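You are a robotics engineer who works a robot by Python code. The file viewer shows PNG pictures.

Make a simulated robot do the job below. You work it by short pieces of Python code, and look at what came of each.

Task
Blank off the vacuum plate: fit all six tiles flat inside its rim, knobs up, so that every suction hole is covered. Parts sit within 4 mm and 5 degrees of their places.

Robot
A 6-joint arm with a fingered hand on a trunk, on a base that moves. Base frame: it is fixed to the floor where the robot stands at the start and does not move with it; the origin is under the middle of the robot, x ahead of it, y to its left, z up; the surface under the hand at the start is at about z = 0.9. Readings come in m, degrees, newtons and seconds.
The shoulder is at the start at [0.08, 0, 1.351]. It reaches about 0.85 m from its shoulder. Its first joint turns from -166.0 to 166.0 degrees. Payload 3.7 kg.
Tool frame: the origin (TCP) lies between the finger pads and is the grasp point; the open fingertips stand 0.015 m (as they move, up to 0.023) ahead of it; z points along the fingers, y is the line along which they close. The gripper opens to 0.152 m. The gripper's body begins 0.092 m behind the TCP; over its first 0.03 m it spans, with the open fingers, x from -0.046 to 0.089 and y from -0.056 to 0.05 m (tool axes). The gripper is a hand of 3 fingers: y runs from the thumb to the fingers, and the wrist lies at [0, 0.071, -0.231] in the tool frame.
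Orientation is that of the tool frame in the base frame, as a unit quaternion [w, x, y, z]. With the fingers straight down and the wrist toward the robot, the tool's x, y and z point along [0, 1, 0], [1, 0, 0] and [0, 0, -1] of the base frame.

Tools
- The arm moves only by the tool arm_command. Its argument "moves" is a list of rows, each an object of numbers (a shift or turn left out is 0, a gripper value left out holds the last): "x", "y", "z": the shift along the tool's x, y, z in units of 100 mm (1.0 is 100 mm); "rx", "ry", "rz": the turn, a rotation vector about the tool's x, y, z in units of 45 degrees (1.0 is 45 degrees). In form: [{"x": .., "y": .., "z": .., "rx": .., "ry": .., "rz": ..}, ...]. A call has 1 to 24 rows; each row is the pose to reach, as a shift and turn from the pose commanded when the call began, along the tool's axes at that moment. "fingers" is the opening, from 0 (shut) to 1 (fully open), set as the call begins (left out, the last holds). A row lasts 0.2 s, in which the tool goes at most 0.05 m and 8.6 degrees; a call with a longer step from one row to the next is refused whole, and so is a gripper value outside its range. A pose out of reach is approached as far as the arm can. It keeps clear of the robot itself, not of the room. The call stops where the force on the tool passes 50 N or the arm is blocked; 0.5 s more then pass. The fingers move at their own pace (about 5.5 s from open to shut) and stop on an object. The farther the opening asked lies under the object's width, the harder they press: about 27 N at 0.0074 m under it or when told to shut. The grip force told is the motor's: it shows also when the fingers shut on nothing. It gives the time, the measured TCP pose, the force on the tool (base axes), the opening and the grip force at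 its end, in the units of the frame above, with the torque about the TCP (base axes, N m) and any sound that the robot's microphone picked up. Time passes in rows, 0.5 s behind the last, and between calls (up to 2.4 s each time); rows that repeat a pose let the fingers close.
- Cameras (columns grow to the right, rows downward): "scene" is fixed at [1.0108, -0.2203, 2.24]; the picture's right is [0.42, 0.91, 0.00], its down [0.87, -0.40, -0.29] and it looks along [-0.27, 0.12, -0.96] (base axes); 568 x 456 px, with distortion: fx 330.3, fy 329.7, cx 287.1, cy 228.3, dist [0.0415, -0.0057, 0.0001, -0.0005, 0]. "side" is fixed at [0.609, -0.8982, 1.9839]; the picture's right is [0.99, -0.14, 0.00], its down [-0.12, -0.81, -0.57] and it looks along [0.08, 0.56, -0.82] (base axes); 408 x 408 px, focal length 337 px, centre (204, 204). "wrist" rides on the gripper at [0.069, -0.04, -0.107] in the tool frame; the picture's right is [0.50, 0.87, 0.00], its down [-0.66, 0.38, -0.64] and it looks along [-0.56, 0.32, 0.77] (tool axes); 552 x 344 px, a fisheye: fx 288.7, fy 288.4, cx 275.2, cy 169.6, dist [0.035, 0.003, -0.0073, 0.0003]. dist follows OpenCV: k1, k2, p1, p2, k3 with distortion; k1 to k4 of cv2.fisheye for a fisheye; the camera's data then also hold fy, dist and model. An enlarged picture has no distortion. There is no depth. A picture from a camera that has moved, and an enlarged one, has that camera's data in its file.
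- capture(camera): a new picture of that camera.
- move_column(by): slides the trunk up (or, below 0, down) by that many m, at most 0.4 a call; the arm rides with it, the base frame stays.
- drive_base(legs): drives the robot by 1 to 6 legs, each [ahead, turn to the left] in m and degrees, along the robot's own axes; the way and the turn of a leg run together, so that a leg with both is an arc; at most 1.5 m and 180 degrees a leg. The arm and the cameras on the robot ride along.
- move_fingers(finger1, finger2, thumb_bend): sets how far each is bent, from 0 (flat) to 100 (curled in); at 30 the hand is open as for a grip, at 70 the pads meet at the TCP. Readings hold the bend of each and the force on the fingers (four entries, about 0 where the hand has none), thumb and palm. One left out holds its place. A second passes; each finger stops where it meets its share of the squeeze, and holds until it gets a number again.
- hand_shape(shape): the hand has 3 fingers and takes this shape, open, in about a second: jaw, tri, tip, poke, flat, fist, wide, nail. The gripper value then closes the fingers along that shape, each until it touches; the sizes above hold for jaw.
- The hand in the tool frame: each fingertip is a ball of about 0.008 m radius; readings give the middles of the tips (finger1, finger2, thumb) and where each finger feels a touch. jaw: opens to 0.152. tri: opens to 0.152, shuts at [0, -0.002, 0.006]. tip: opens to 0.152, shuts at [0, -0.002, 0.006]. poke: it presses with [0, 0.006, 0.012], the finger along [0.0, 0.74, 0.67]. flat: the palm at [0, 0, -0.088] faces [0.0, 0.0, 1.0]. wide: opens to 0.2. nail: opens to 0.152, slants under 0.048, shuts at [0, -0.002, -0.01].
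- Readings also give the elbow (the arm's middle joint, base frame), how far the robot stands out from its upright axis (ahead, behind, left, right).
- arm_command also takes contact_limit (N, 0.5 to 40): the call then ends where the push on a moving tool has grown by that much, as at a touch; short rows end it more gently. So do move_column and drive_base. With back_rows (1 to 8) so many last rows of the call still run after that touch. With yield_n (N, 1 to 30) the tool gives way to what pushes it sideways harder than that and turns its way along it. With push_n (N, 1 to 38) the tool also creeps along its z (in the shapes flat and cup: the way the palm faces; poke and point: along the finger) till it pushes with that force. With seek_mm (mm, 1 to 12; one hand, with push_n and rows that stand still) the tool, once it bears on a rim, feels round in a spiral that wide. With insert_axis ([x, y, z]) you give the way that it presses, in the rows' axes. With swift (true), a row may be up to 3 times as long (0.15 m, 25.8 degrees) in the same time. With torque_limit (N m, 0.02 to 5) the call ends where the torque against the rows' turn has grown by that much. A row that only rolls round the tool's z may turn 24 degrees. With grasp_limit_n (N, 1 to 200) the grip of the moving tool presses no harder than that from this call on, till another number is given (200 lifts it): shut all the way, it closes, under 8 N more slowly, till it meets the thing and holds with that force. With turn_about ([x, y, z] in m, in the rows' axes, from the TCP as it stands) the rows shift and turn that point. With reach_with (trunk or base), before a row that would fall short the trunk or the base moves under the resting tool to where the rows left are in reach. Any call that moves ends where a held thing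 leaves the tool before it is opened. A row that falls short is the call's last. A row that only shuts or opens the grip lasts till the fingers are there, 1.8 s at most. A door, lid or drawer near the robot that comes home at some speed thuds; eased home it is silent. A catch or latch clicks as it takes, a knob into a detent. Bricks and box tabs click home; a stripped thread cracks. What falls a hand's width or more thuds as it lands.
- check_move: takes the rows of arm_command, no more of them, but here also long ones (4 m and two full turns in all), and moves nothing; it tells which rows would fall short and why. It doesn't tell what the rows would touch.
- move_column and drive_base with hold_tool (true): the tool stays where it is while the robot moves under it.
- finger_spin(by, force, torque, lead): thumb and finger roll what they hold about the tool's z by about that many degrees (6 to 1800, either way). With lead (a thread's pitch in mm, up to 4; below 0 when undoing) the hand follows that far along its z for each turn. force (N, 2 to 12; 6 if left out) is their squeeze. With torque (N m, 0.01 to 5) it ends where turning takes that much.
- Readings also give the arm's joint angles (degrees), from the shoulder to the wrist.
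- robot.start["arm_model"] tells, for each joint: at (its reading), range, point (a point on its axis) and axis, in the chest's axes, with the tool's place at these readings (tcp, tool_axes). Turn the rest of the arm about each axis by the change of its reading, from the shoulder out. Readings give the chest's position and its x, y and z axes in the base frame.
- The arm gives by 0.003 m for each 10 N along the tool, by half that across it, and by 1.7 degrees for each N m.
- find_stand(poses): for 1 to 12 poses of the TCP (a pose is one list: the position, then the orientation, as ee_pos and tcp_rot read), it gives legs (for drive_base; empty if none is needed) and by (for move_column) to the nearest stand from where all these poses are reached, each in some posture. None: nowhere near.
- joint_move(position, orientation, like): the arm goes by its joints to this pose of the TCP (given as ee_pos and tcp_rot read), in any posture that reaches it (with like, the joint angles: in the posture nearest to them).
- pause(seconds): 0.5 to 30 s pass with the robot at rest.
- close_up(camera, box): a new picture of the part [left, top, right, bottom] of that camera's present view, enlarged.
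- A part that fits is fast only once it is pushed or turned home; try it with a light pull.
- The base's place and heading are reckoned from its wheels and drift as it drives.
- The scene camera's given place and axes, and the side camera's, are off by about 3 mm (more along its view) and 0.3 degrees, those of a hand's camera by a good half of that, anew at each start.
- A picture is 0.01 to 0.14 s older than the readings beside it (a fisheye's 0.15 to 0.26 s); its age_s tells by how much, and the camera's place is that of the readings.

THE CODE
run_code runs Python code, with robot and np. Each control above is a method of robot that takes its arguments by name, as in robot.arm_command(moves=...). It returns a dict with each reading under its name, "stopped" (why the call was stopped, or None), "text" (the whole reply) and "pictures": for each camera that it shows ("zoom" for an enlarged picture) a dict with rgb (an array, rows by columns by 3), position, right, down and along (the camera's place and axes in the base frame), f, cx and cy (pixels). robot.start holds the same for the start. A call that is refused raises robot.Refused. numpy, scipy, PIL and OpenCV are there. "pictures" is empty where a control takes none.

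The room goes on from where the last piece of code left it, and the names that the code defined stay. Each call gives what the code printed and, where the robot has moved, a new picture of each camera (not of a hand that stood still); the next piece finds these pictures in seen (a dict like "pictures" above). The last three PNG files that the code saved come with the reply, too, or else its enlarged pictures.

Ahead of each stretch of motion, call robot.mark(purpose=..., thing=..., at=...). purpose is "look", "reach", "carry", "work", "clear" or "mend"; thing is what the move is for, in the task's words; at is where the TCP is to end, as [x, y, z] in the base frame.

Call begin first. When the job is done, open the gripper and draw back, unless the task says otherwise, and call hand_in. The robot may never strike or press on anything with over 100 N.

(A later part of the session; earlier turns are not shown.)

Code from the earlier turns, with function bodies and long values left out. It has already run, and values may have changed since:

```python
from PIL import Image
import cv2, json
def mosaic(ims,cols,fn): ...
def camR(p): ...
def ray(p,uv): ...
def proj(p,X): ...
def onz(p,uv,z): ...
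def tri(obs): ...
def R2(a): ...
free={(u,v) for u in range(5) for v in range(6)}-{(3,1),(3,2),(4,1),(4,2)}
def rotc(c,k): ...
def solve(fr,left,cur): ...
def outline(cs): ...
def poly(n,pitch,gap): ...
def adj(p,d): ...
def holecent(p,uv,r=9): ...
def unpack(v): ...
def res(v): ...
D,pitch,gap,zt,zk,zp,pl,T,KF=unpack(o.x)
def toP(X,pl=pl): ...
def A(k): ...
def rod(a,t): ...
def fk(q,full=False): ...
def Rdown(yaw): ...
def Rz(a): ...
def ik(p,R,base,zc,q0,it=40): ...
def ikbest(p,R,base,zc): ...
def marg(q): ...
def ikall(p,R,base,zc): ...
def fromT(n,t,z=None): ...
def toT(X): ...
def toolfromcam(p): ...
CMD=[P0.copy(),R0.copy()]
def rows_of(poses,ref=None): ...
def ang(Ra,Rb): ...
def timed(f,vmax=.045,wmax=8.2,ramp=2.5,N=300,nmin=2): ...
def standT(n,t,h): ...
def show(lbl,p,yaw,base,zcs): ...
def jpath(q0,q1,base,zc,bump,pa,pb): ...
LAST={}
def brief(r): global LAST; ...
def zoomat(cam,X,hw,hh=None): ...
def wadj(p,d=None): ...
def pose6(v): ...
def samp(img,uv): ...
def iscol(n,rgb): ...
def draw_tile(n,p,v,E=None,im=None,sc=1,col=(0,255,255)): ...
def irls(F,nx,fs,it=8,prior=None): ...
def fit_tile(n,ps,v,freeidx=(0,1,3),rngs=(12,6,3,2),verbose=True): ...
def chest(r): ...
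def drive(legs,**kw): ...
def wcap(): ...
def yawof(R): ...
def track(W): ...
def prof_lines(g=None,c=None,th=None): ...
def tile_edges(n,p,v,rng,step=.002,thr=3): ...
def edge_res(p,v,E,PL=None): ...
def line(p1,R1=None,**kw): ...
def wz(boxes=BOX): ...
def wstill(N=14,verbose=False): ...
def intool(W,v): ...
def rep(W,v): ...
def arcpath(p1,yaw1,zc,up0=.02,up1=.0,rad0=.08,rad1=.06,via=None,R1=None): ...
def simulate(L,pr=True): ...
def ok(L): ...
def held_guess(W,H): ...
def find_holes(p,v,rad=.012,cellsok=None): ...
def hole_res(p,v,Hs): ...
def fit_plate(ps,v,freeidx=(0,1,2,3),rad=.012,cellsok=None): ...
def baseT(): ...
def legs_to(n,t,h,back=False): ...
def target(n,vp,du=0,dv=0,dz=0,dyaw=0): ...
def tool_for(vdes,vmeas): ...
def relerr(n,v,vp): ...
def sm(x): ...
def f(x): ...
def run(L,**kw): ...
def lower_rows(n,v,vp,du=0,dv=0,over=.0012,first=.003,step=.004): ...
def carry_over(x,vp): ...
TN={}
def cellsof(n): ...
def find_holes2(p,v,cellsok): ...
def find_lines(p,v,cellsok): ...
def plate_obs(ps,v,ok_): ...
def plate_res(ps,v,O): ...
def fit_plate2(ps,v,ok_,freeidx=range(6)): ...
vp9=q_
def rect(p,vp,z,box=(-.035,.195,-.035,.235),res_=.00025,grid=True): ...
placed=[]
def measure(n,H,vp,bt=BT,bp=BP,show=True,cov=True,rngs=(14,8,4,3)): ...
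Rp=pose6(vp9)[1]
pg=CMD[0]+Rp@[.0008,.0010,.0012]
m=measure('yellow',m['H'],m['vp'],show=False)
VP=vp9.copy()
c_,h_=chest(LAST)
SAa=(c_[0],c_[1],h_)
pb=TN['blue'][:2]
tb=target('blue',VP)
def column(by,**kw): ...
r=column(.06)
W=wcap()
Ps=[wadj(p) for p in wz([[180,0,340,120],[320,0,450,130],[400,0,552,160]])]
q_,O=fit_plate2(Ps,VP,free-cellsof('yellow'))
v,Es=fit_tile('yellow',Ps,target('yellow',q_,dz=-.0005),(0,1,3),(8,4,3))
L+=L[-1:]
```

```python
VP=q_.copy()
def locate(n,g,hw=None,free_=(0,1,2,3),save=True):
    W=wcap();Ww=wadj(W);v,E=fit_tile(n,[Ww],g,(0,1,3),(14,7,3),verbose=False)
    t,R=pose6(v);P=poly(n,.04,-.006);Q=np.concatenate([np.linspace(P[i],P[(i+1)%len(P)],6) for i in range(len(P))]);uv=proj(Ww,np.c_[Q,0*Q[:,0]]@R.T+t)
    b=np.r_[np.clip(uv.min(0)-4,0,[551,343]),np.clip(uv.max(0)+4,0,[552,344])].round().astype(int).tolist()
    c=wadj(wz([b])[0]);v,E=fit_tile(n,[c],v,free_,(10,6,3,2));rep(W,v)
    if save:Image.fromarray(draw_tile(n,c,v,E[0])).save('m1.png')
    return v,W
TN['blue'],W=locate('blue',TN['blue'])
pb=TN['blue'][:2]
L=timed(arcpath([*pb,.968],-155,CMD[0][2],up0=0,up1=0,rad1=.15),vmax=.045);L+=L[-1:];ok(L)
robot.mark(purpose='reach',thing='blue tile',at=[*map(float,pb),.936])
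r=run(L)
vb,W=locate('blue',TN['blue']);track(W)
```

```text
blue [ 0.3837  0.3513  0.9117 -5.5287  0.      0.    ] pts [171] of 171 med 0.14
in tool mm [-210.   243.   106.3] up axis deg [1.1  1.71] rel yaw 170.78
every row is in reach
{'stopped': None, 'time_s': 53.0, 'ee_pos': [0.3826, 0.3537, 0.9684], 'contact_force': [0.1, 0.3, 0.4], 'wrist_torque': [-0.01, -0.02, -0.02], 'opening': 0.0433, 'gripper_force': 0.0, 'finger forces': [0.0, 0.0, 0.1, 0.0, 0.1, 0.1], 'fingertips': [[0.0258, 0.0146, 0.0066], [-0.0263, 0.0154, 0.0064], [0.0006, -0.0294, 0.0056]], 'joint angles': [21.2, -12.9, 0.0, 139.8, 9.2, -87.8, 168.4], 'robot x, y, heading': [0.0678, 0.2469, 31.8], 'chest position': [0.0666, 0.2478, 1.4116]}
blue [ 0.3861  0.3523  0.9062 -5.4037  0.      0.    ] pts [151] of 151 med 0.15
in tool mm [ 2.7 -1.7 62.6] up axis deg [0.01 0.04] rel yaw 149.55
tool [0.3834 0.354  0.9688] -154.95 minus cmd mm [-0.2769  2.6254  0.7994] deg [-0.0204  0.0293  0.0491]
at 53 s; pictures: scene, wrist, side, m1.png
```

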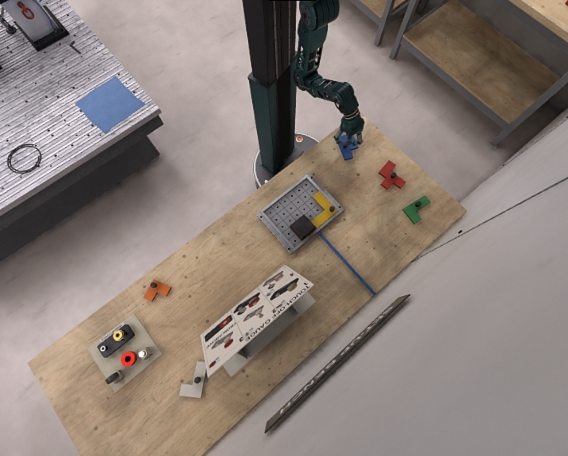

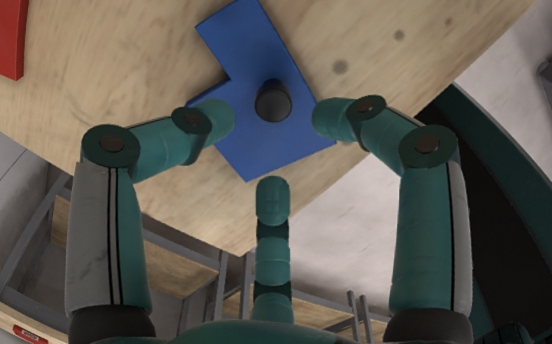

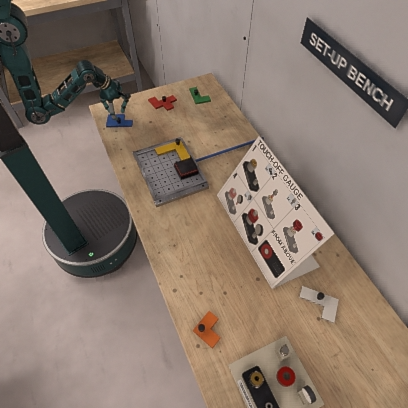

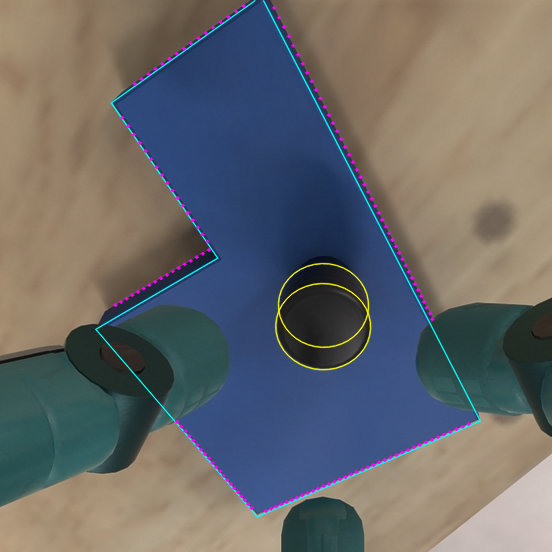

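```python
vb2,W=locate('blue',vb);track(W);print(len(L))
X=np.r_[T['blue'][:2],.95]
a=adj(zoomat('scene',X,30),D['scene']);b=adj(zoomat('side',X,24),D['side'])
p,R=toolfromcam(W);t,Rt=pose6(vb2);vw=[*T['blue'][:2],.9123,T['blue'][2],0,0];tw,Rw=pose6(vw)
ims=[]
for c in(a,b):
    im=draw_tile('blue',c,vw,sc=2)
    for t_ in LAST['fingertips']:
        Xw=tw+Rw@Rt.T@(p+R@t_-t);uv=proj(c,Xw)[0]*2+.5;cv2.circle(im,tuple(uv.round().astype(int).tolist()),int(2*.009*c['f']/((Xw-c['position'])@c['along'])),(255,0,0),1)
    ims.append(im)
mosaic(ims,2,'m2.png')
```

```text
blue [ 0.3861  0.3523  0.9062 -5.4097  0.      0.    ] pts [150] of 150 med 0.15
in tool mm [ 2.7 -1.8 62.6] up axis deg [0.01 0.04] rel yaw 149.54
tool [0.3834 0.354  0.9688] -154.95 minus cmd mm [-0.2769  2.6254  0.7994] deg [-0.0204  0.0293  0.0491]
11
at 53 s; pictures: m1.png
```

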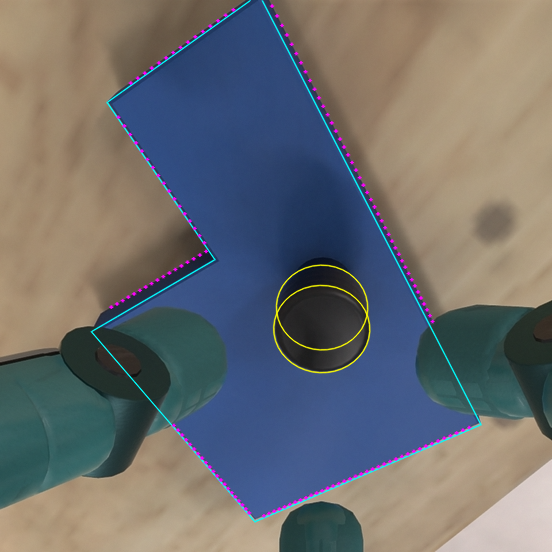

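View /workdir/runs/start0/m2.png

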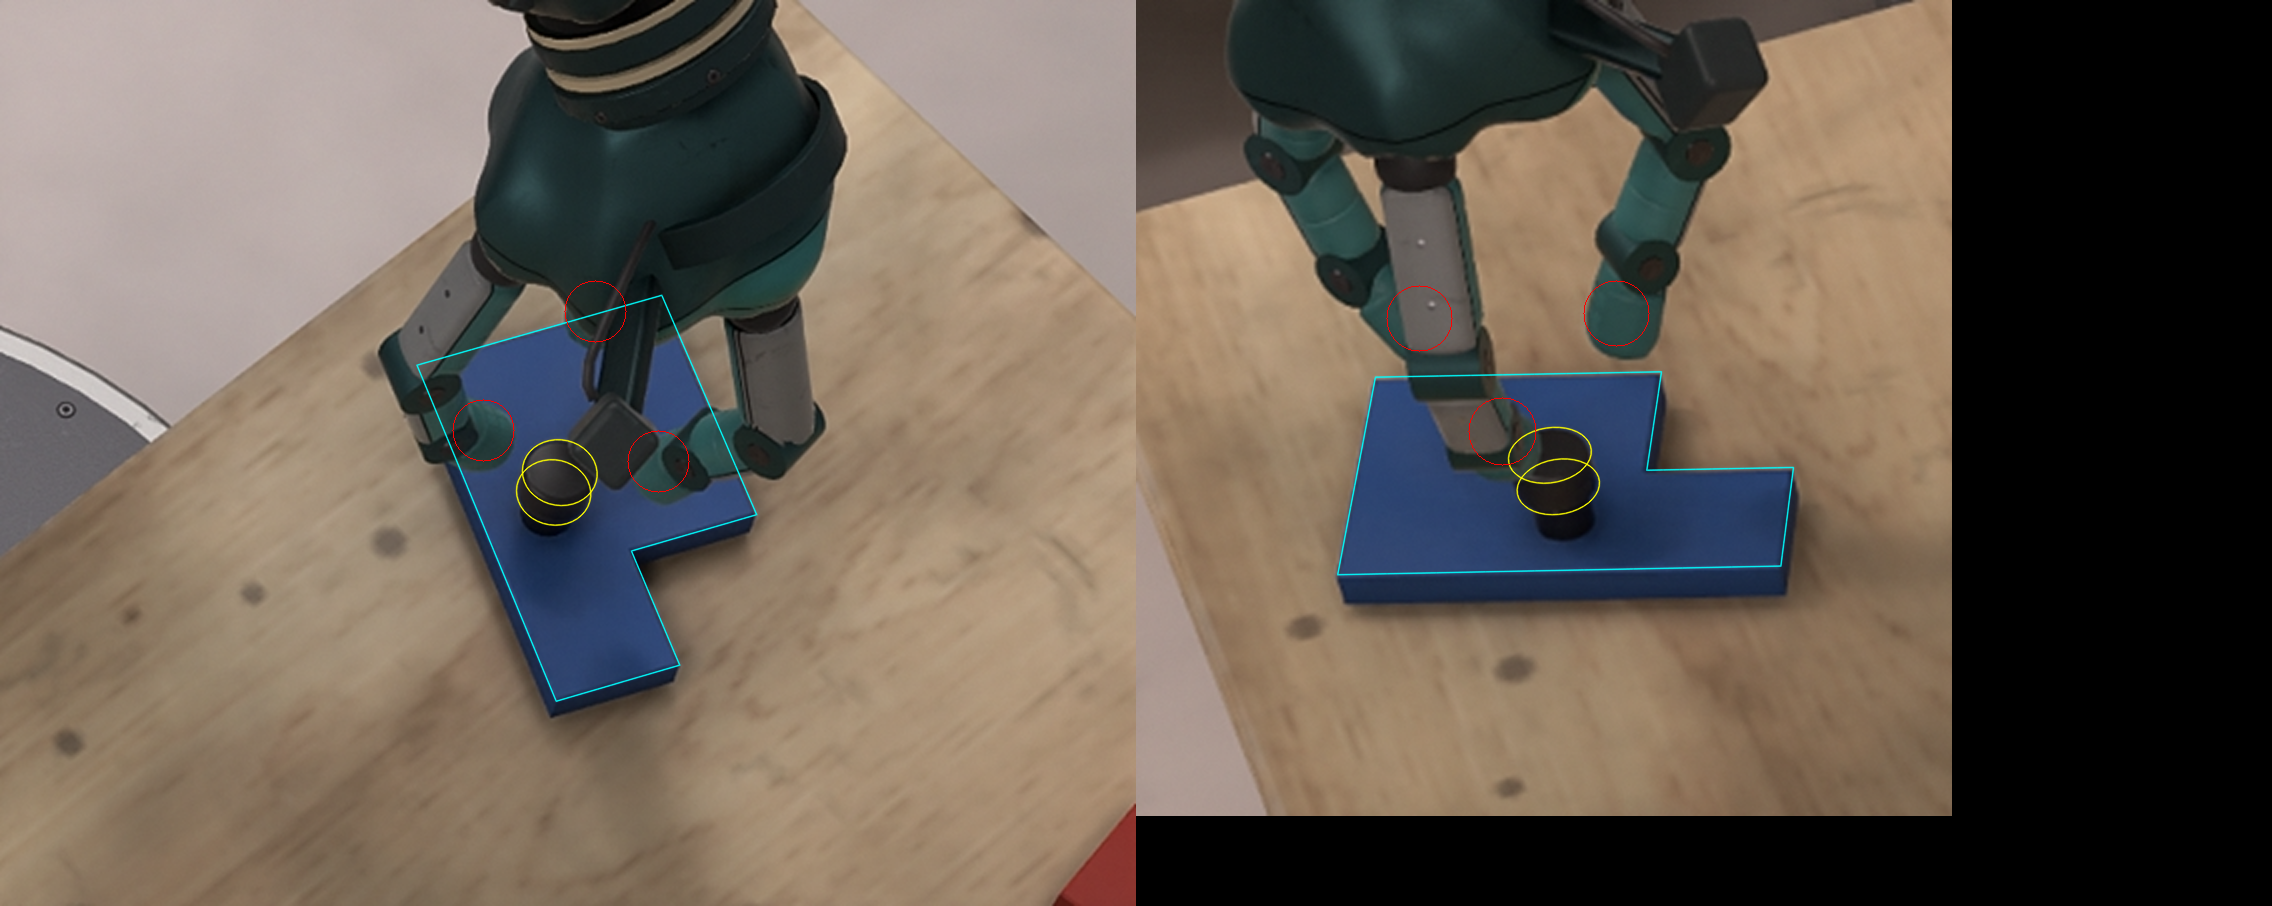

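```python
p,R=toolfromcam(W);goal=np.r_[.3857,.3523,.9358]
r=run(line(CMD[0]+goal-p,vmax=.02),fingers=.22)
vb,W=locate('blue',[.3857,.3523,.9123,-5.4,0,0]);track(W)
```

```text
{'stopped': None, 'time_s': 54.2, 'ee_pos': [0.3864, 0.351, 0.936], 'contact_force': [0.3, -0.4, 0.4], 'wrist_torque': [0.01, 0.01, -0.02], 'opening': 0.0328, 'gripper_force': 0.1, 'finger forces': [0.0, 0.0, 0.0, 0.1, 0.1, 0.0], 'fingertips': [[0.0206, 0.0123, 0.0066], [-0.0203, 0.013, 0.0059], [-0.0004, -0.0247, 0.006]], 'joint angles': [22.5, -15.2, 0.0, 133.8, 10.3, -79.9, 166.0], 'robot x, y, heading': [0.0678, 0.2469, 31.8], 'chest position': [0.0664, 0.2479, 1.4116]}
blue [ 0.3847  0.3506  0.9104 -5.4672  0.      0.    ] pts [125] of 125 med 0.07
in tool mm [-0.7  0.4 25.7] up axis deg [-0.01  0.12] rel yaw 149.54
tool [0.3854 0.3501 0.9361] -155.01 minus cmd mm [-0.5889  0.4085  1.0772] deg [-0.0458  0.1157 -0.0093]
at 54 s; pictures: scene, wrist, side, m1.png
```

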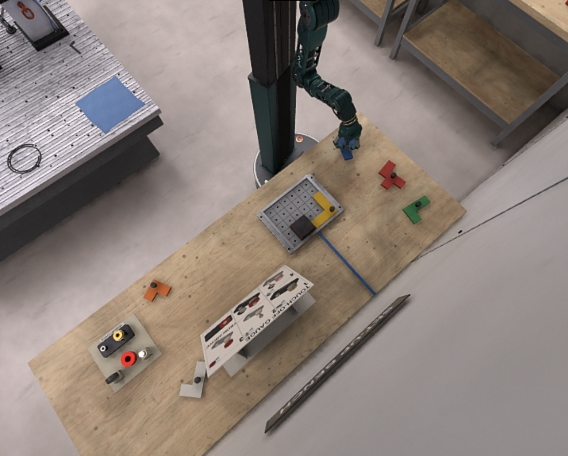

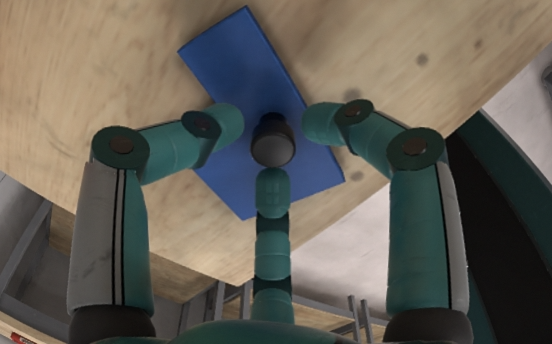

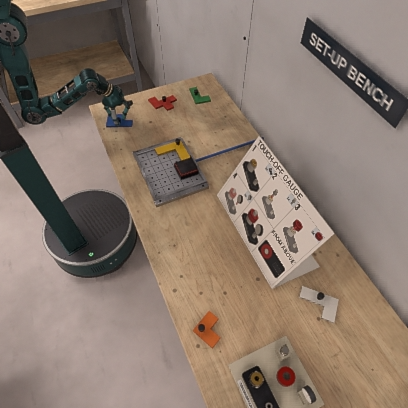

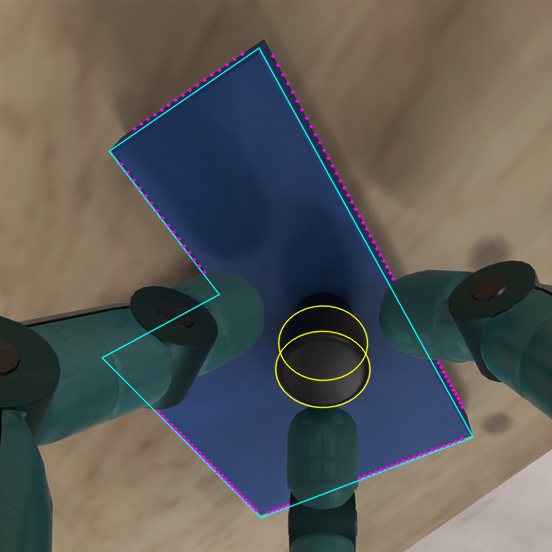

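```python
def grip(n,v,d=(0,0,0)):
    r=run([(CMD[0]+d,CMD[1])]*4,fingers=0.0)
    assert .012<r['opening']<.024 and min(np.array(r['finger forces'])[[0,1,4]])>8
    v,W=locate(n,v);return v,W
vb,W=grip('blue',vb);HB=intool(W,vb)
pg,Rg=tool_for(target('blue',VP,.0003,-.0025,.018),np.r_[vb[:4],VP[4:]])
L=timed(arcpath(pg,0,.995,up0=.012,up1=.004,R1=Rg),vmax=.04);L+=L[-1:]*3;simulate(L);ok(L)
robot.mark(purpose='carry',thing='blue tile',at=[*map(float,pg[:2]),.956])
r=run(L)
BTb=[[160,0,330,130],[190,90,360,240]];BPb=[[0,0,200,140],[260,0,420,110]]
m=measure('blue',HB,VP,BTb,BPb)
```

```text
{'stopped': None, 'time_s': 56.0, 'ee_pos': [0.3865, 0.351, 0.9355], 'contact_force': [0.1, 0.7, 0.3], 'wrist_torque': [0.03, -0.03, 0.01], 'opening': 0.0177, 'gripper_force': 26.8, 'finger forces': [23.8, 24.1, 0.1, 0.1, 24.9, 0.0], 'fingertips': [[0.013, 0.008, 0.0057], [-0.0126, 0.008, 0.006], [-0.0002, -0.0161, 0.005]], 'joint angles': [22.5, -15.2, 0.0, 133.7, 10.3, -79.7, 166.0], 'robot x, y, heading': [0.0678, 0.2469, 31.8], 'chest position': [0.0666, 0.248, 1.4116]}
mean force: [-0.05, -0.02, 0.06]
blue [ 0.3854  0.3508  0.9121 -4.9853  0.      0.    ] pts [125] of 125 med 0.2
in tool mm [-0.6 -0.2 23.5] up axis deg [0.02 0.08] rel yaw 150.02
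[0.386  0.3497 0.9424] -155.0 [ 23. -15. 135.  10. -81. 166.] 0.1
[0.3876 0.3469 0.9643] -154.8 [ 24. -13. 138.  11. -87. 166.] 0.0
[0.4012 0.3234 0.9879] -152.8 [ 32.  -8. 140.  17. -95. 160.] 0.0
[0.4193 0.2919 0.9946] -150.3 [  40.   -4.  138.   24. -100.  153.] 0.0
[0.4378 0.2597 0.995 ] -147.6 [  48.    1.  133.   29. -102.  146.] 0.0
[0.4564 0.2276 0.995 ] -145.0 [  53.    5.  127.   34. -105.  141.] 0.0
[0.4749 0.1955 0.995 ] -142.4 [  58.   10.  120.   37. -106.  135.] 0.0
[0.4934 0.1633 0.995 ] -139.8 [  61.   15.  113.   39. -107.  129.] 0.0
[0.512  0.1312 0.995 ] -137.1 [  64.   20.  105.   41. -108.  124.] 0.0
[0.5304 0.0992 0.9919] -134.5 [  67.   26.   95.   42. -107.  117.] 0.0
[0.5398 0.0829 0.9815] -133.2 [  68.   28.   88.   41. -106.  113.] 0.0
[0.5402 0.0823 0.9742] -133.1 [  68.   28.   87.   41. -105.  112.] 0.0
[0.5402 0.0823 0.9742] -133.1 [  68.   28.   87.   41. -105.  112.] 0.0
[0.5402 0.0823 0.9742] -133.1 [  68.   28.   87.   41. -105.  112.] 0.0
[0.5402 0.0823 0.9742] -133.1 [  68.   28.   87.   41. -105.  112.] 0.0
every row is in reach
{'stopped': None, 'time_s': 59.1, 'ee_pos': [0.5392, 0.0812, 0.9735], 'contact_force': [-0.4, 0.7, -1.0], 'wrist_torque': [0.01, -0.02, 0.0], 'opening': 0.0177, 'gripper_force': 26.9, 'finger forces': [24.1, 23.9, 0.1, 0.0, 24.6, 0.0], 'fingertips': [[0.013, 0.008, 0.0057], [-0.0126, 0.008, 0.006], [-0.0002, -0.0161, 0.005]], 'joint angles': [67.6, 27.9, 0.0, 87.0, 41.2, -104.8, 111.8], 'robot x, y, heading': [0.0678, 0.2469, 31.8], 'chest position': [0.0667, 0.2475, 1.4116]}
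mean force: [0.06, -0.47, -1.22]
tool [0.5381 0.0824 0.9734] -132.97 minus cmd mm [-2.1111  0.1537 -0.7717] deg [0.0513 0.2497 0.1495]
blue [ 0.5377  0.0829  0.9505 16.9049 -0.3127 -0.683 ] pts [65, 82] of 147 med 0.08
in tool mm [-0.5 -0.2 22.9] up axis deg [-0.98  0.41] rel yaw 149.88
plate [ 0.5451 -0.0794  0.9213 16.8738 -0.2857 -0.1721] [(1, 1), (4, 54), (1, 11), (0, 3)] med 0.09
blue off its place: u,v,z mm [ 0.12 -2.73 18.07] rot u,v,z deg [-0.17 -0.48  0.03]
at 59 s; pictures: scene, wrist, side, m1.png
```

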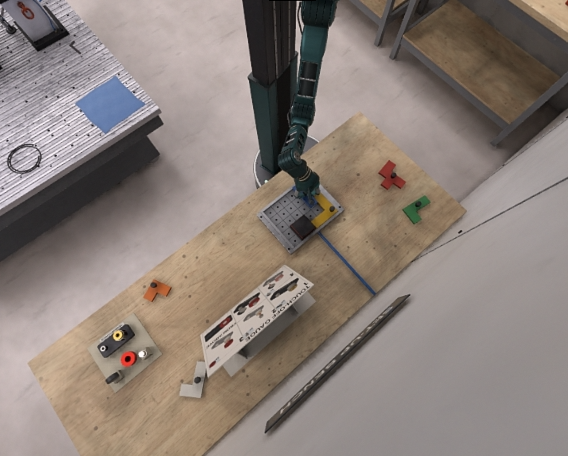

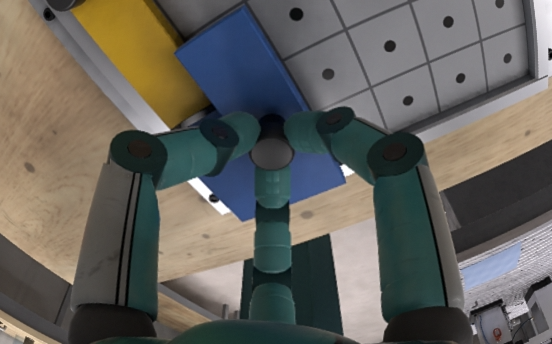

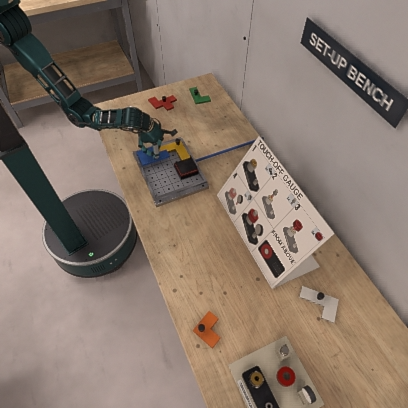

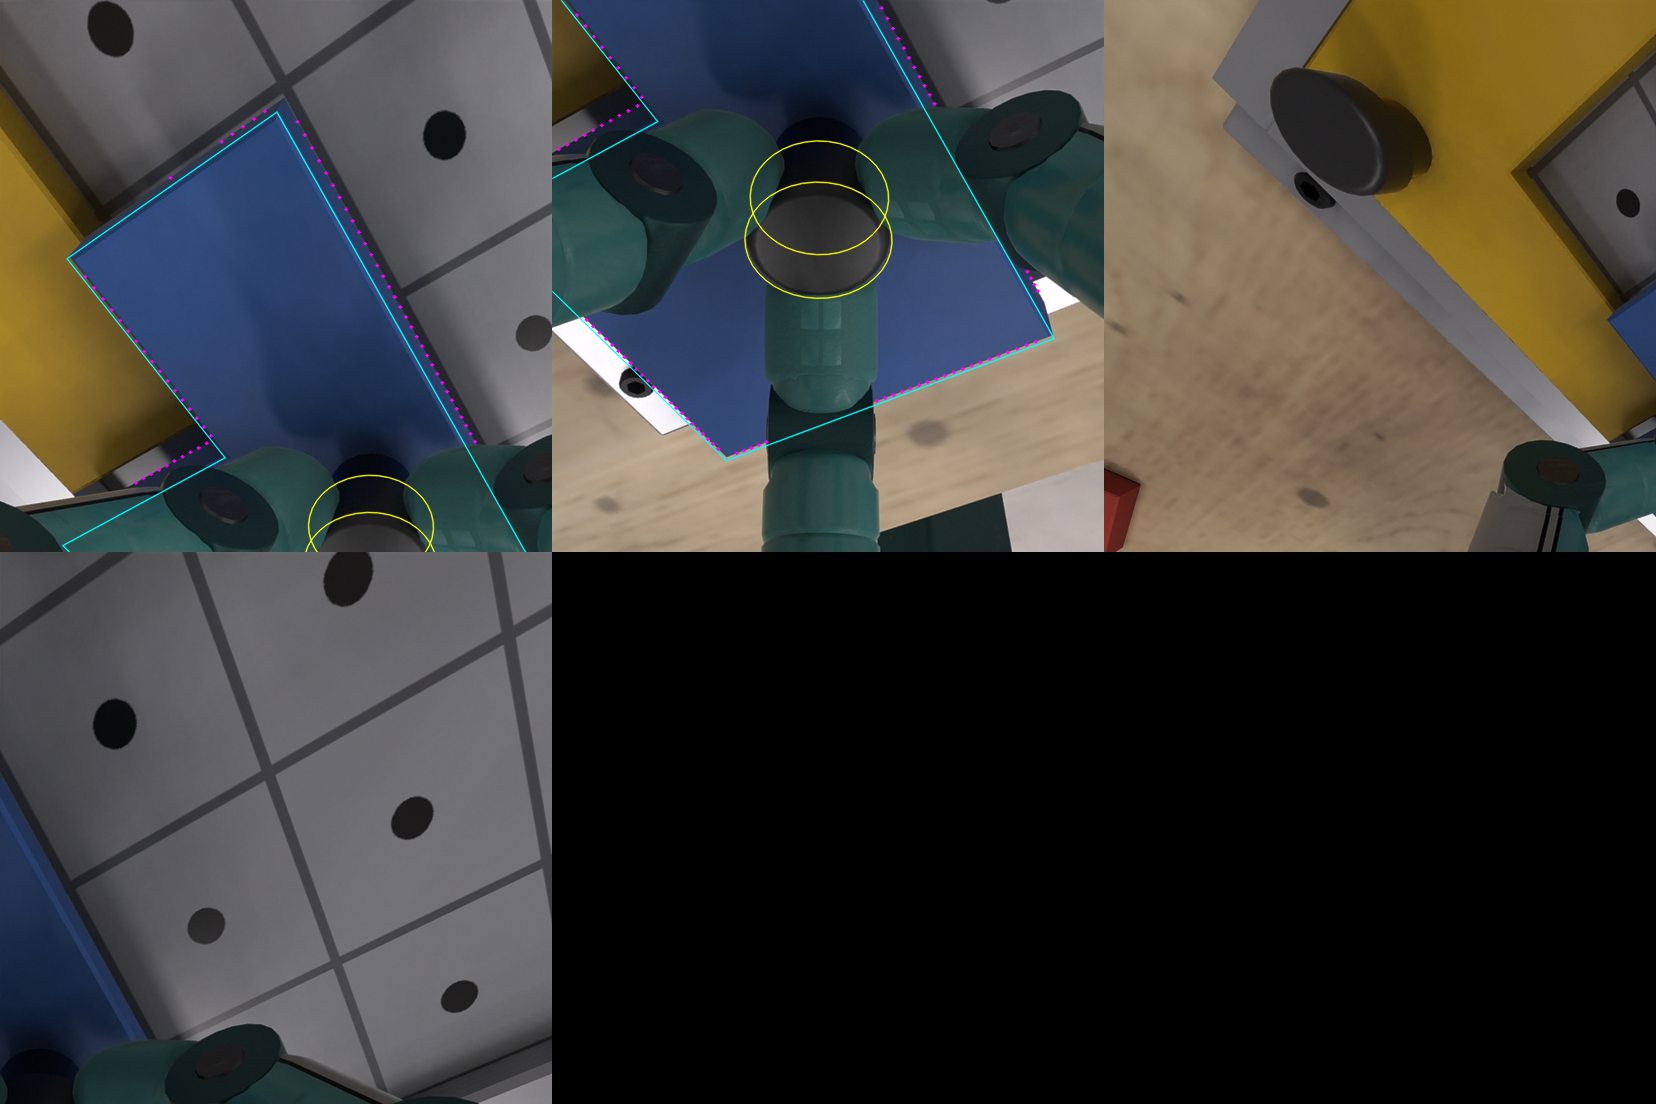

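```python
def ins_rows(n,m,prof): return [tool_for(target(n,m['vp'],a*1e-3,b*1e-3,c*1e-3),m['v']) for a,b,c in prof]
m=measure('blue',m['H'],m['vp'],BTb,[[260,0,420,110],[400,0,552,130]],show=False)
L=ins_rows('blue',m,[(.3,-2.5,14),(.3,-2.5,9.5),(.2,-2,5),(-.3,0,1.8),(-1.3,1.7,.6),(-1.3,1.7,-1.8)]);L+=L[-1:]*2
r=run(L,contact_limit=8)
m2=measure('blue',m['H'],m['vp'],BTb,[[260,0,420,110],[400,0,552,130]])
```

```text
tool [0.5381 0.0824 0.9734] -132.97 minus cmd mm [-2.1111  0.1537 -0.7717] deg [0.0513 0.2497 0.1495]
blue [ 0.5377  0.0829  0.9505 16.9032 -0.3118 -0.6847] pts [65, 82] of 147 med 0.09
in tool mm [-0.5 -0.2 22.9] up axis deg [-0.98  0.41] rel yaw 149.88
plate [ 0.545  -0.0794  0.9208 16.8518 -0.0335 -0.1262] [(4, 54), (6, 72), (1, 11), (0, 3)] med 0.07
blue off its place: u,v,z mm [ 0.11 -2.59 17.82] rot u,v,z deg [-0.43 -0.45  0.05]
{'stopped': None, 'time_s': 60.9, 'ee_pos': [0.5393, 0.0856, 0.9546], 'contact_force': [-0.6, -0.9, 1.6], 'wrist_torque': [0.02, -0.02, 0.01], 'opening': 0.0177, 'gripper_force': 27.1, 'finger forces': [24.4, 24.6, 0.0, 0.1, 25.3, 0.0], 'fingertips': [[0.0122, 0.0083, 0.0051], [-0.0126, 0.008, 0.006], [-0.0002, -0.0161, 0.005]], 'joint angles': [67.1, 26.9, 0.0, 84.6, 40.5, -102.3, 110.1], 'robot x, y, heading': [0.0678, 0.2469, 31.8], 'chest position': [0.0662, 0.2476, 1.4117]}
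mean force: [0.13, -0.75, 2.11]
tool [0.5392 0.0852 0.9557] -132.94 minus cmd mm [ 1.3858 -0.7043  1.1664] deg [-0.1411  0.0213  0.2352]
blue [ 0.538   0.0855  0.933  16.9459 -0.1224 -0.2274] pts [65, 71] of 138 med 0.05
in tool mm [-0.9  0.5 22.8] up axis deg [-0.82  0.4 ] rel yaw 149.88
plate [ 0.5468 -0.08    0.9215 16.9422 -0.0756 -0.0176] [(4, 41), (7, 73), (1, 9), (0, 0)] med 0.08
blue off its place: u,v,z mm [-0.22  0.85 -0.36] rot u,v,z deg [-0.11 -0.19  0.  ]
at 61 s; pictures: scene, wrist, side, m1.png
```

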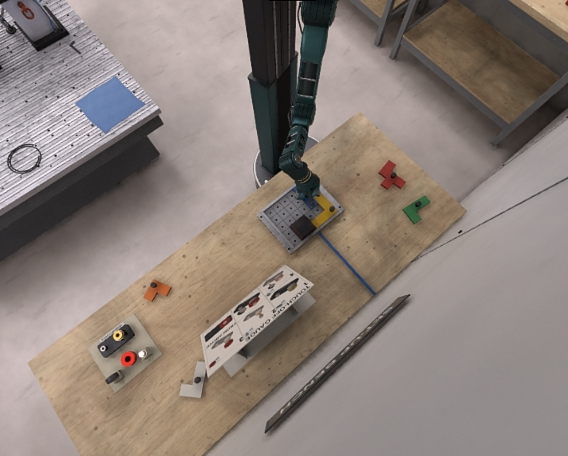

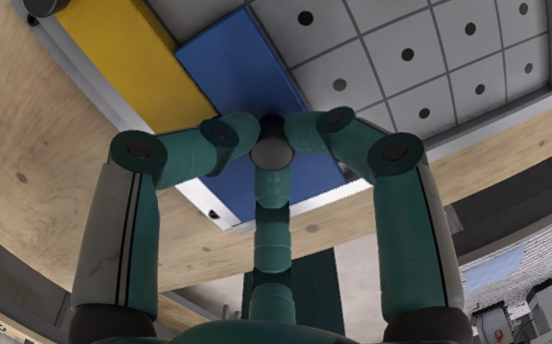

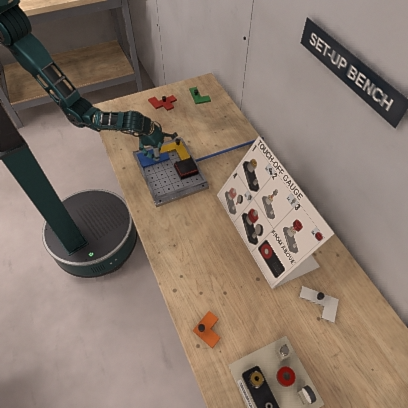

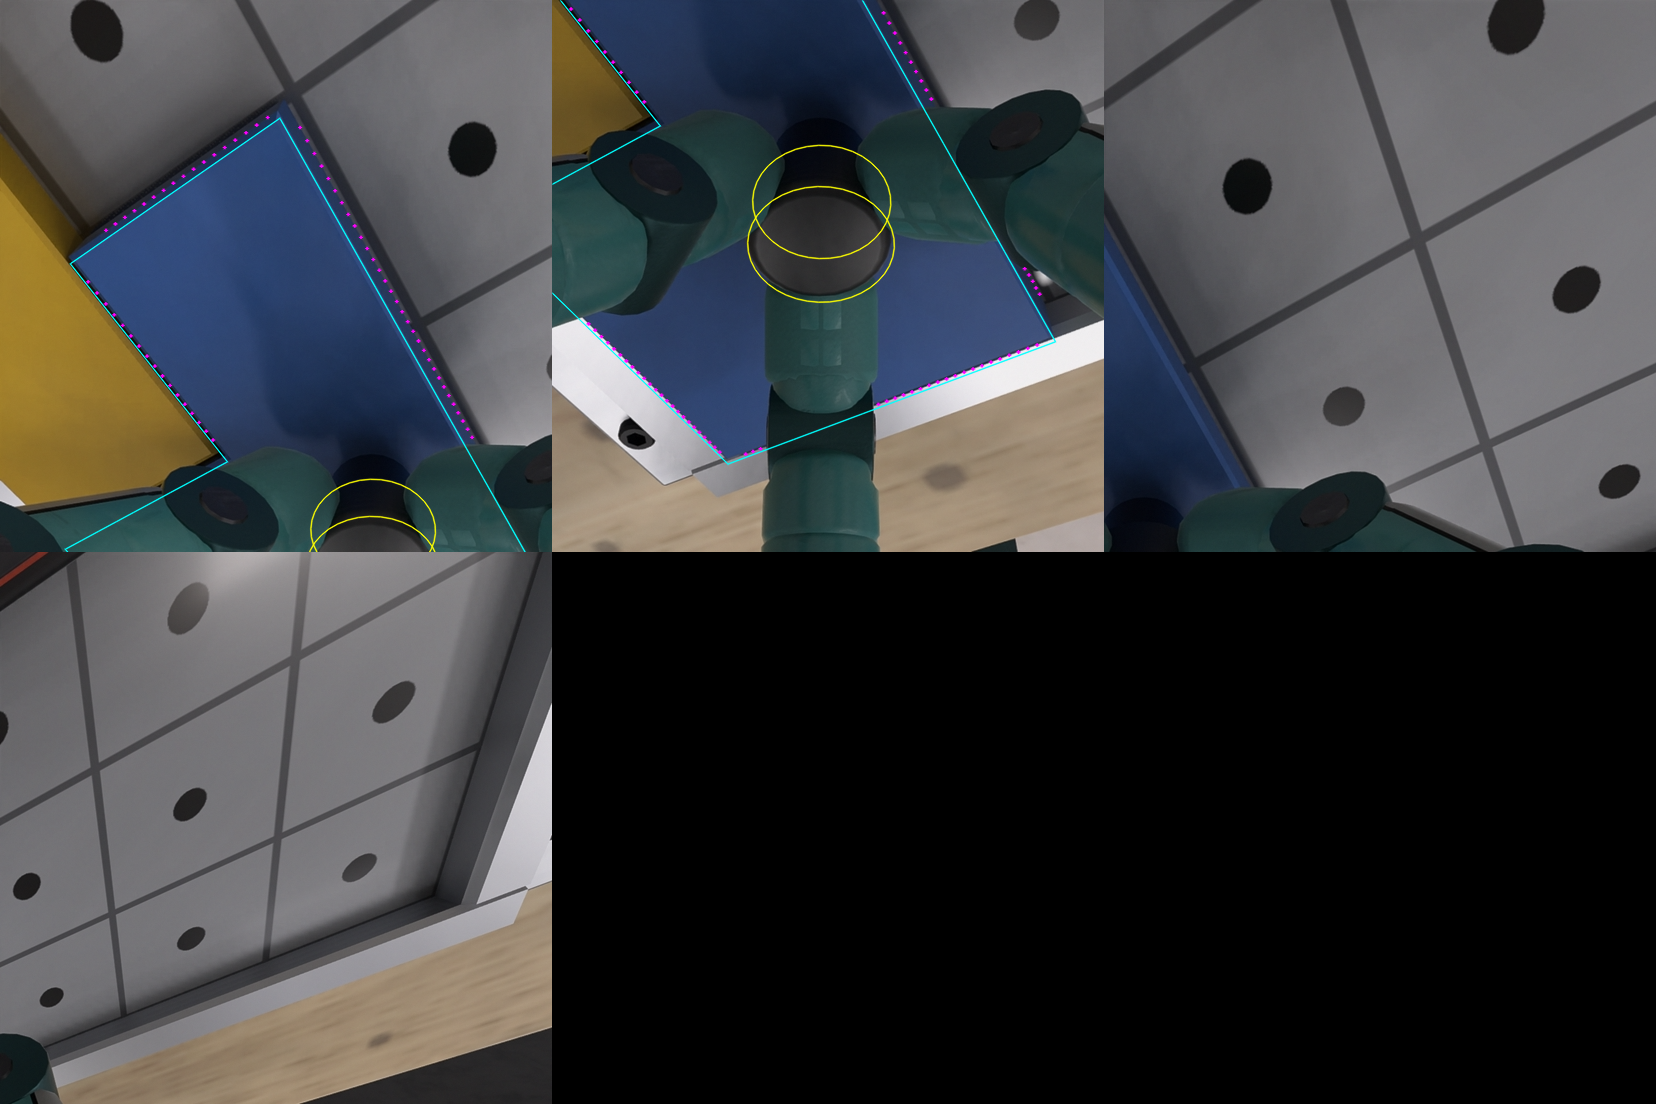

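```python
placed.append('blue');VP=np.r_[.5466,-.0793,.9216,16.92,-.12,0]
pr_=np.array([.6015,.4755])
L=[(CMD[0].copy(),CMD[1].copy())]*3+timed(arcpath([*pr_,.966],-146,1.0,up0=.02,up1=0,rad1=.12),vmax=.045);simulate(L);ok(L)
robot.mark(purpose='reach',thing='red tile',at=[*map(float,pr_),.936])
r=run(L,fingers=.27);print(len(L))
vr,W=locate('red',[*pr_,.9123,26.4,0,0]);track(W)
def plate_view(fn='m2.png',hw=(46,40)):
    X=np.r_[R2(pl[2])@[.08,.1]+pl[:2],.93]
    a=adj(zoomat('scene',X,hw[0],hw[0]*.8),D['scene']);b=adj(zoomat('side',X,hw[1]),D['side']);mosaic([a['rgb'],b['rgb']],2,fn);return a,b
_=plate_view('pv1.png')
```

```text
[0.5378 0.0859 0.9545] -133.2 [  67.   27.   85.   41. -102.  110.] 0.0
[0.5378 0.0859 0.9545] -133.2 [  67.   27.   85.   41. -102.  110.] 0.0
[0.5378 0.0859 0.9545] -133.2 [  67.   27.   85.   41. -102.  110.] 0.0
[0.5378 0.0859 0.9628] -133.2 [  67.   27.   86.   41. -103.  111.] 0.0
[0.5387 0.0912 0.986 ] -133.3 [  67.   28.   90.   41. -106.  115.] 0.0
[0.545  0.1295 0.9983] -134.6 [  62.   26.   96.   40. -106.  122.] 0.0
[0.5516 0.1702 1.    ] -135.9 [  57.   24.  100.   38. -104.  128.] 0.0
[0.5583 0.211  1.    ] -137.3 [  51.   22.  103.   35. -101.  133.] 0.0
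[0.5649 0.2518 1.    ] -138.6 [ 45.  21. 105.  32. -98. 139.] 0.0
[0.5716 0.2925 1.    ] -140.0 [ 38.  21. 105.  28. -95. 144.] 0.0
[0.5783 0.3333 1.    ] -141.3 [ 32.  21. 104.  24. -92. 149.] 0.0
[0.5849 0.3741 0.9998] -142.7 [ 26.  22. 102.  20. -89. 155.] 0.0
[0.5916 0.4148 0.9973] -144.0 [ 20.  24.  99.  15. -86. 160.] 0.0
[0.5981 0.4545 0.9886] -145.3 [ 15.  26.  94.  11. -81. 165.] 0.0
[0.6012 0.4736 0.974 ] -145.9 [ 12.  26.  90.  10. -77. 167.] 0.0
[0.6015 0.4755 0.966 ] -146.0 [ 12.  26.  88.   9. -75. 167.] 0.0
every row is in reach
{'stopped': None, 'time_s': 65.3, 'ee_pos': [0.6008, 0.4774, 0.965], 'contact_force': [0.1, 0.2, -0.3], 'wrist_torque': [0.0, 0.03, -0.01], 'opening': 0.0416, 'gripper_force': 0.0, 'finger forces': [0.0, 0.0, 0.0, 0.0, 0.0, 0.0], 'fingertips': [[0.0247, 0.0144, 0.0062], [-0.0251, 0.0151, 0.0064], [0.0001, -0.0293, 0.0058]], 'joint angles': [11.9, 26.2, 0.0, 88.0, 9.8, -75.2, 166.5], 'robot x, y, heading': [0.0678, 0.2469, 31.8], 'chest position': [0.0667, 0.2475, 1.4116]}
16
red [ 0.6018  0.4777  0.9081 26.5638  0.      0.    ] pts [168] of 168 med 0.17
in tool mm [ 1.3 -0.9 56.4] up axis deg [-0.09 -0.02] rel yaw 172.29
tool [0.6003 0.4782 0.9645] -145.72 minus cmd mm [-1.1813  2.6975 -1.5166] deg [0.0882 0.038  0.2771]
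at 65 s; pictures: scene, wrist, side, m1.png, pv1.png
```

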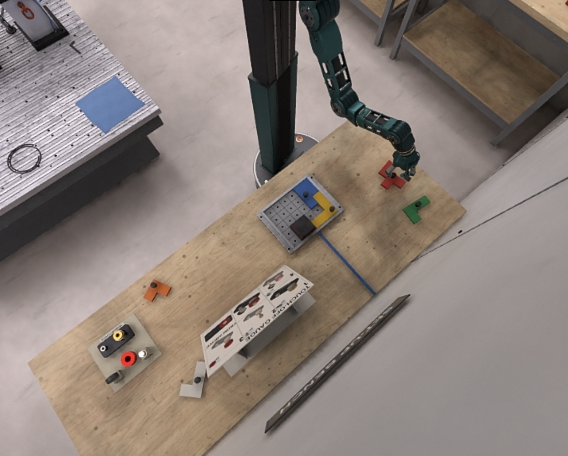

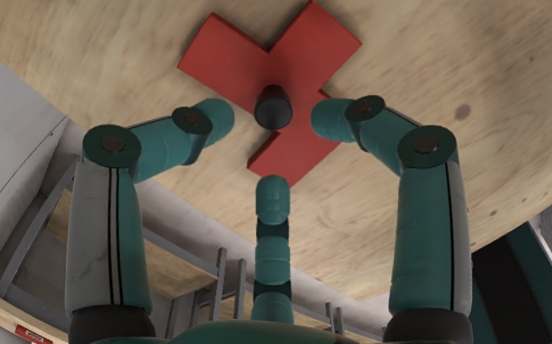

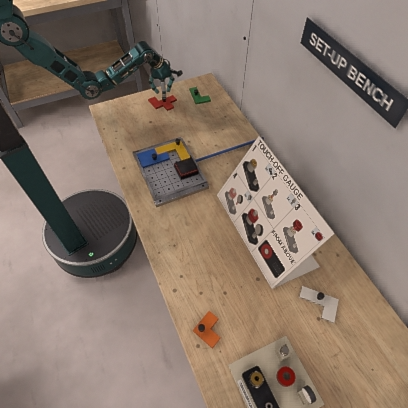

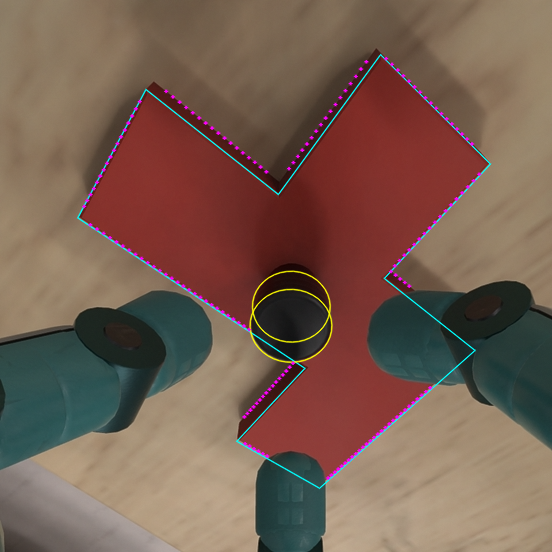

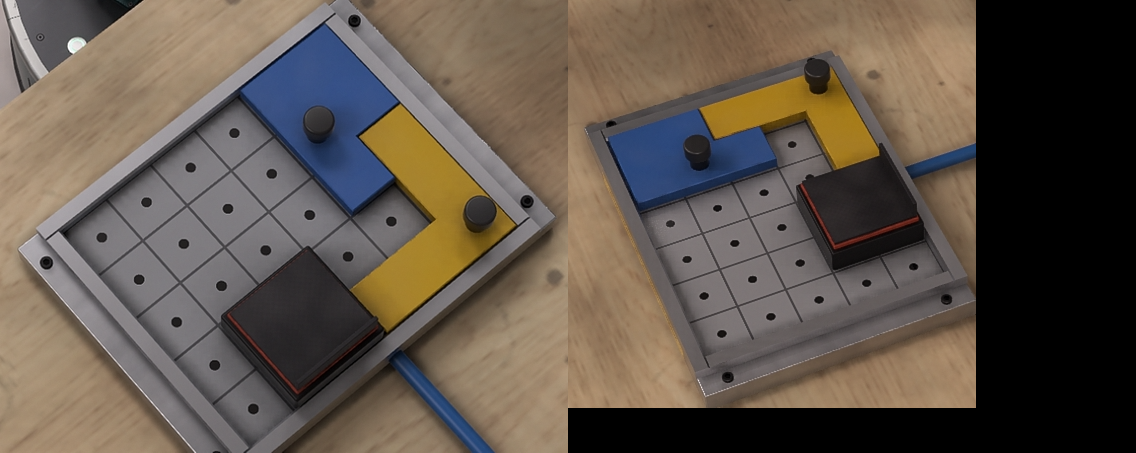

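```python
def descend(n,v,W,z=.9358,dxy=(0,0)):
    p,R=toolfromcam(W);p=np.r_[p[:2],(p[2]+LAST['ee_pos'][2]+CMD[0][2])/3]
    r=run(line(CMD[0]+np.r_[v[:2]+dxy,z]-p,vmax=.02),fingers=.22)
    v,W=locate(n,np.r_[v[:2],.9113,v[3:]]);track(W);return v,W
vr,W=descend('red',vr,W,dxy=(0,-.0005))
t,_=intool(W,vr);assert np.linalg.norm(t[:2])<.004 and .021<t[2]<.028
d=np.r_[(vr[:3]-toolfromcam(W)[0])[:2],0] if np.linalg.norm(t[:2])>.0012 else np.zeros(3)
vr,W=grip('red',vr,d);HR=intool(W,vr)
pg,Rg=tool_for(target('red',VP,-.0025,-.001,.018),np.r_[vr[:4],VP[4:]])
L=timed(arcpath(pg,0,1.012,up0=.012,up1=.022,R1=Rg,rad1=.05),vmax=.04,ramp=3.5);L+=L[-1:]*3;simulate(L);ok(L)
```

```text
{'stopped': None, 'time_s': 66.5, 'ee_pos': [0.6025, 0.4748, 0.9374], 'contact_force': [0.0, 0.0, 0.5], 'wrist_torque': [0.02, -0.02, 0.01], 'opening': 0.0328, 'gripper_force': 0.1, 'finger forces': [0.0, 0.1, 0.0, 0.0, 0.0, 0.0], 'fingertips': [[0.0212, 0.0116, 0.0064], [-0.022, 0.013, 0.0062], [0.0, -0.025, 0.0057]], 'joint angles': [12.3, 25.0, 0.0, 83.6, 10.4, -69.8, 165.1], 'robot x, y, heading': [0.0678, 0.2469, 31.8], 'chest position': [0.0666, 0.2478, 1.4116]}
red [ 0.6005  0.4755  0.9103 26.5467  0.      0.    ] pts [134] of 135 med 0.14
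in tool mm [-1.5  0.  26.1] up axis deg [-0.2  -0.05] rel yaw 172.25
tool [0.6014 0.4742 0.9364] -145.7 minus cmd mm [-1.5337 -0.3296 -0.2482] deg [0.1951 0.0716 0.2982]
{'stopped': None, 'time_s': 67.8, 'ee_pos': [0.6016, 0.4762, 0.9366], 'contact_force': [-0.4, 0.1, -0.6], 'wrist_torque': [-0.01, -0.03, 0.01], 'opening': 0.0155, 'gripper_force': 18.6, 'finger forces': [20.8, 18.7, 0.0, 0.0, 20.1, 0.0], 'fingertips': [[0.0142, 0.008, 0.0056], [-0.0125, 0.0077, 0.0065], [-0.0005, -0.0147, 0.0059]], 'joint angles': [12.1, 25.0, 0.0, 83.7, 10.2, -69.8, 165.3], 'robot x, y, heading': [0.0678, 0.2469, 31.8], 'chest position': [0.0669, 0.2481, 1.4116]}
mean force: [0.12, 0.01, 0.22]
red [ 0.6014  0.4767  0.9121 26.8376  0.      0.    ] pts [130] of 131 med 0.14
in tool mm [ 0.2  0.6 24.6] up axis deg [-0.18 -0.06] rel yaw 172.49
[0.6021 0.4759 0.942 ] -146.0 [ 12.  25.  85.  10. -71. 166.] 0.1
[0.602  0.4754 0.9581] -146.0 [ 12.  26.  87.  10. -74. 166.] 0.0
[0.6013 0.4672 0.9834] -146.2 [ 13.  26.  92.  10. -79. 166.] 0.0
[0.5987 0.4381 1.0058] -146.8 [ 17.  26.  97.  12. -85. 165.] 0.0
[0.5954 0.4014 1.0119] -147.6 [ 22.  25. 101.  14. -88. 162.] 0.0
[0.5921 0.3639 1.012 ] -148.4 [ 27.  24. 103.  17. -90. 159.] 0.0
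[0.5887 0.3265 1.012 ] -149.2 [ 32.  23. 105.  19. -92. 156.] 0.0
[0.5854 0.2891 1.012 ] -149.9 [ 37.  22. 105.  22. -93. 153.] 0.0
[0.582  0.2517 1.012 ] -150.7 [ 43.  23. 105.  25. -95. 149.] 0.0
[0.5787 0.2143 1.012 ] -151.5 [ 48.  23. 104.  27. -96. 146.] 0.0
[0.5753 0.1769 1.012 ] -152.3 [ 53.  25. 102.  29. -96. 142.] 0.0
[0.572  0.1395 1.012 ] -153.1 [ 58.  26.  99.  31. -97. 139.] 0.0
[0.5686 0.102  1.012 ] -153.9 [ 62.  28.  95.  33. -97. 135.] 0.0
[0.5653 0.0646 1.012 ] -154.7 [ 67.  31.  90.  34. -97. 132.] 0.0
[0.5619 0.0273 1.0103] -155.5 [ 71.  34.  85.  35. -96. 128.] 0.0
[0.56   0.0063 0.9974] -155.9 [ 73.  35.  79.  36. -94. 124.] 0.0
[0.56   0.0063 0.9813] -155.9 [ 73.  34.  77.  36. -91. 122.] 0.0
[0.56   0.0063 0.9759] -155.9 [ 73.  34.  76.  36. -91. 122.] 0.1
[0.56   0.0063 0.9759] -155.9 [ 73.  34.  76.  36. -91. 122.] 0.1
[0.56   0.0063 0.9759] -155.9 [ 73.  34.  76.  36. -91. 122.] 0.1
[0.56   0.0063 0.9759] -155.9 [ 73.  34.  76.  36. -91. 122.] 0.1
every row is in reach
at 68 s; pictures: scene, wrist, side, m1.png
```

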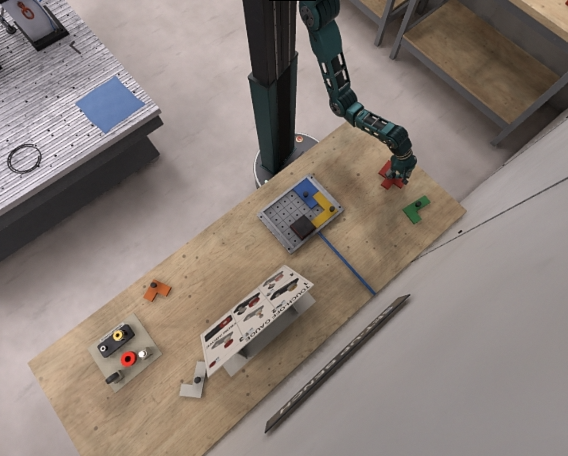

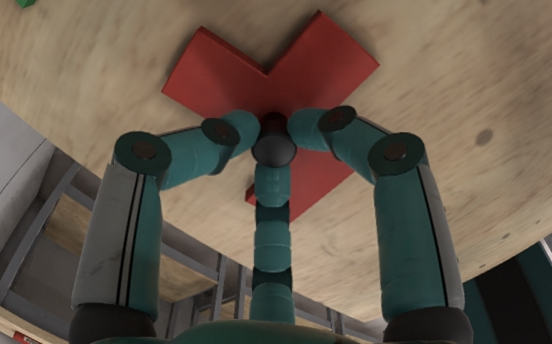

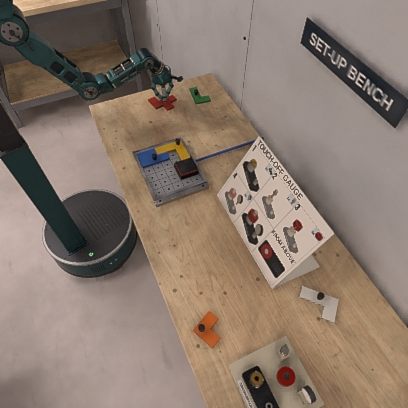

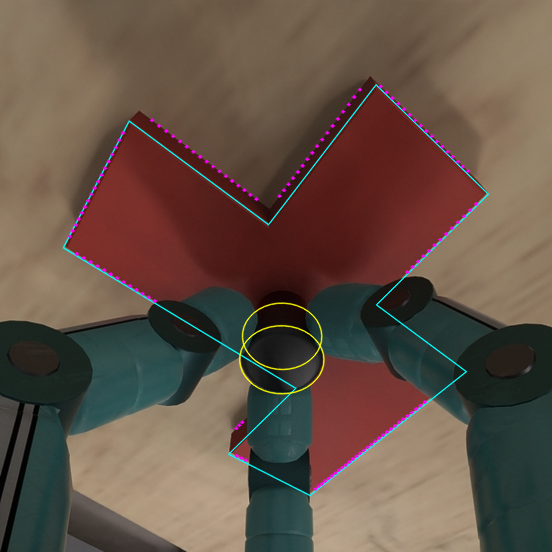

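```python
robot.mark(purpose='carry',thing='red tile',at=[*map(float,pg[:2]),.957])
r=run(L)
BTr=[[150,0,290,130],[260,0,400,130],[190,90,370,240]];BPr=[[0,0,200,140],[380,0,552,150]]
m=measure('red',HR,VP,BTr,BPr)
```

```text
{'stopped': None, 'time_s': 72.1, 'ee_pos': [0.5615, 0.0091, 0.9735], 'contact_force': [0.1, -0.4, -1.4], 'wrist_torque': [-0.02, 0.01, -0.01], 'opening': 0.0152, 'gripper_force': 26.8, 'finger forces': [25.5, 23.1, 0.0, 0.0, 25.2, 0.0], 'fingertips': [[0.0142, 0.008, 0.0056], [-0.0125, 0.0077, 0.0065], [-0.0001, -0.0149, 0.0046]], 'joint angles': [72.2, 33.9, 0.0, 76.3, 35.3, -90.4, 122.2], 'robot x, y, heading': [0.0678, 0.2469, 31.8], 'chest position': [0.0666, 0.2477, 1.4116]}
mean force: [-0.08, 0.1, -1.09]
tool [0.5603 0.0083 0.9748] -155.93 minus cmd mm [ 0.2892  2.0214 -1.1877] deg [-0.1573  0.1962 -0.0142]
red [ 0.5597  0.0079  0.9512 17.8117  0.4311 -0.3598] pts [54, 48, 50] of 154 med 0.13
in tool mm [ 0.2  0.6 23.6] up axis deg [0.32 0.73] rel yaw 173.74
plate [ 0.5459 -0.0789  0.9209 16.962  -0.263  -0.059 ] [(2, 11), (1, 9), (1, 5), (1, 13), (0, 0)] med 0.08
red off its place: u,v,z mm [-1.44 -1.16 18.63] rot u,v,z deg [ 0.57 -0.49  0.85]
at 72 s; pictures: scene, wrist, side, m1.png
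```

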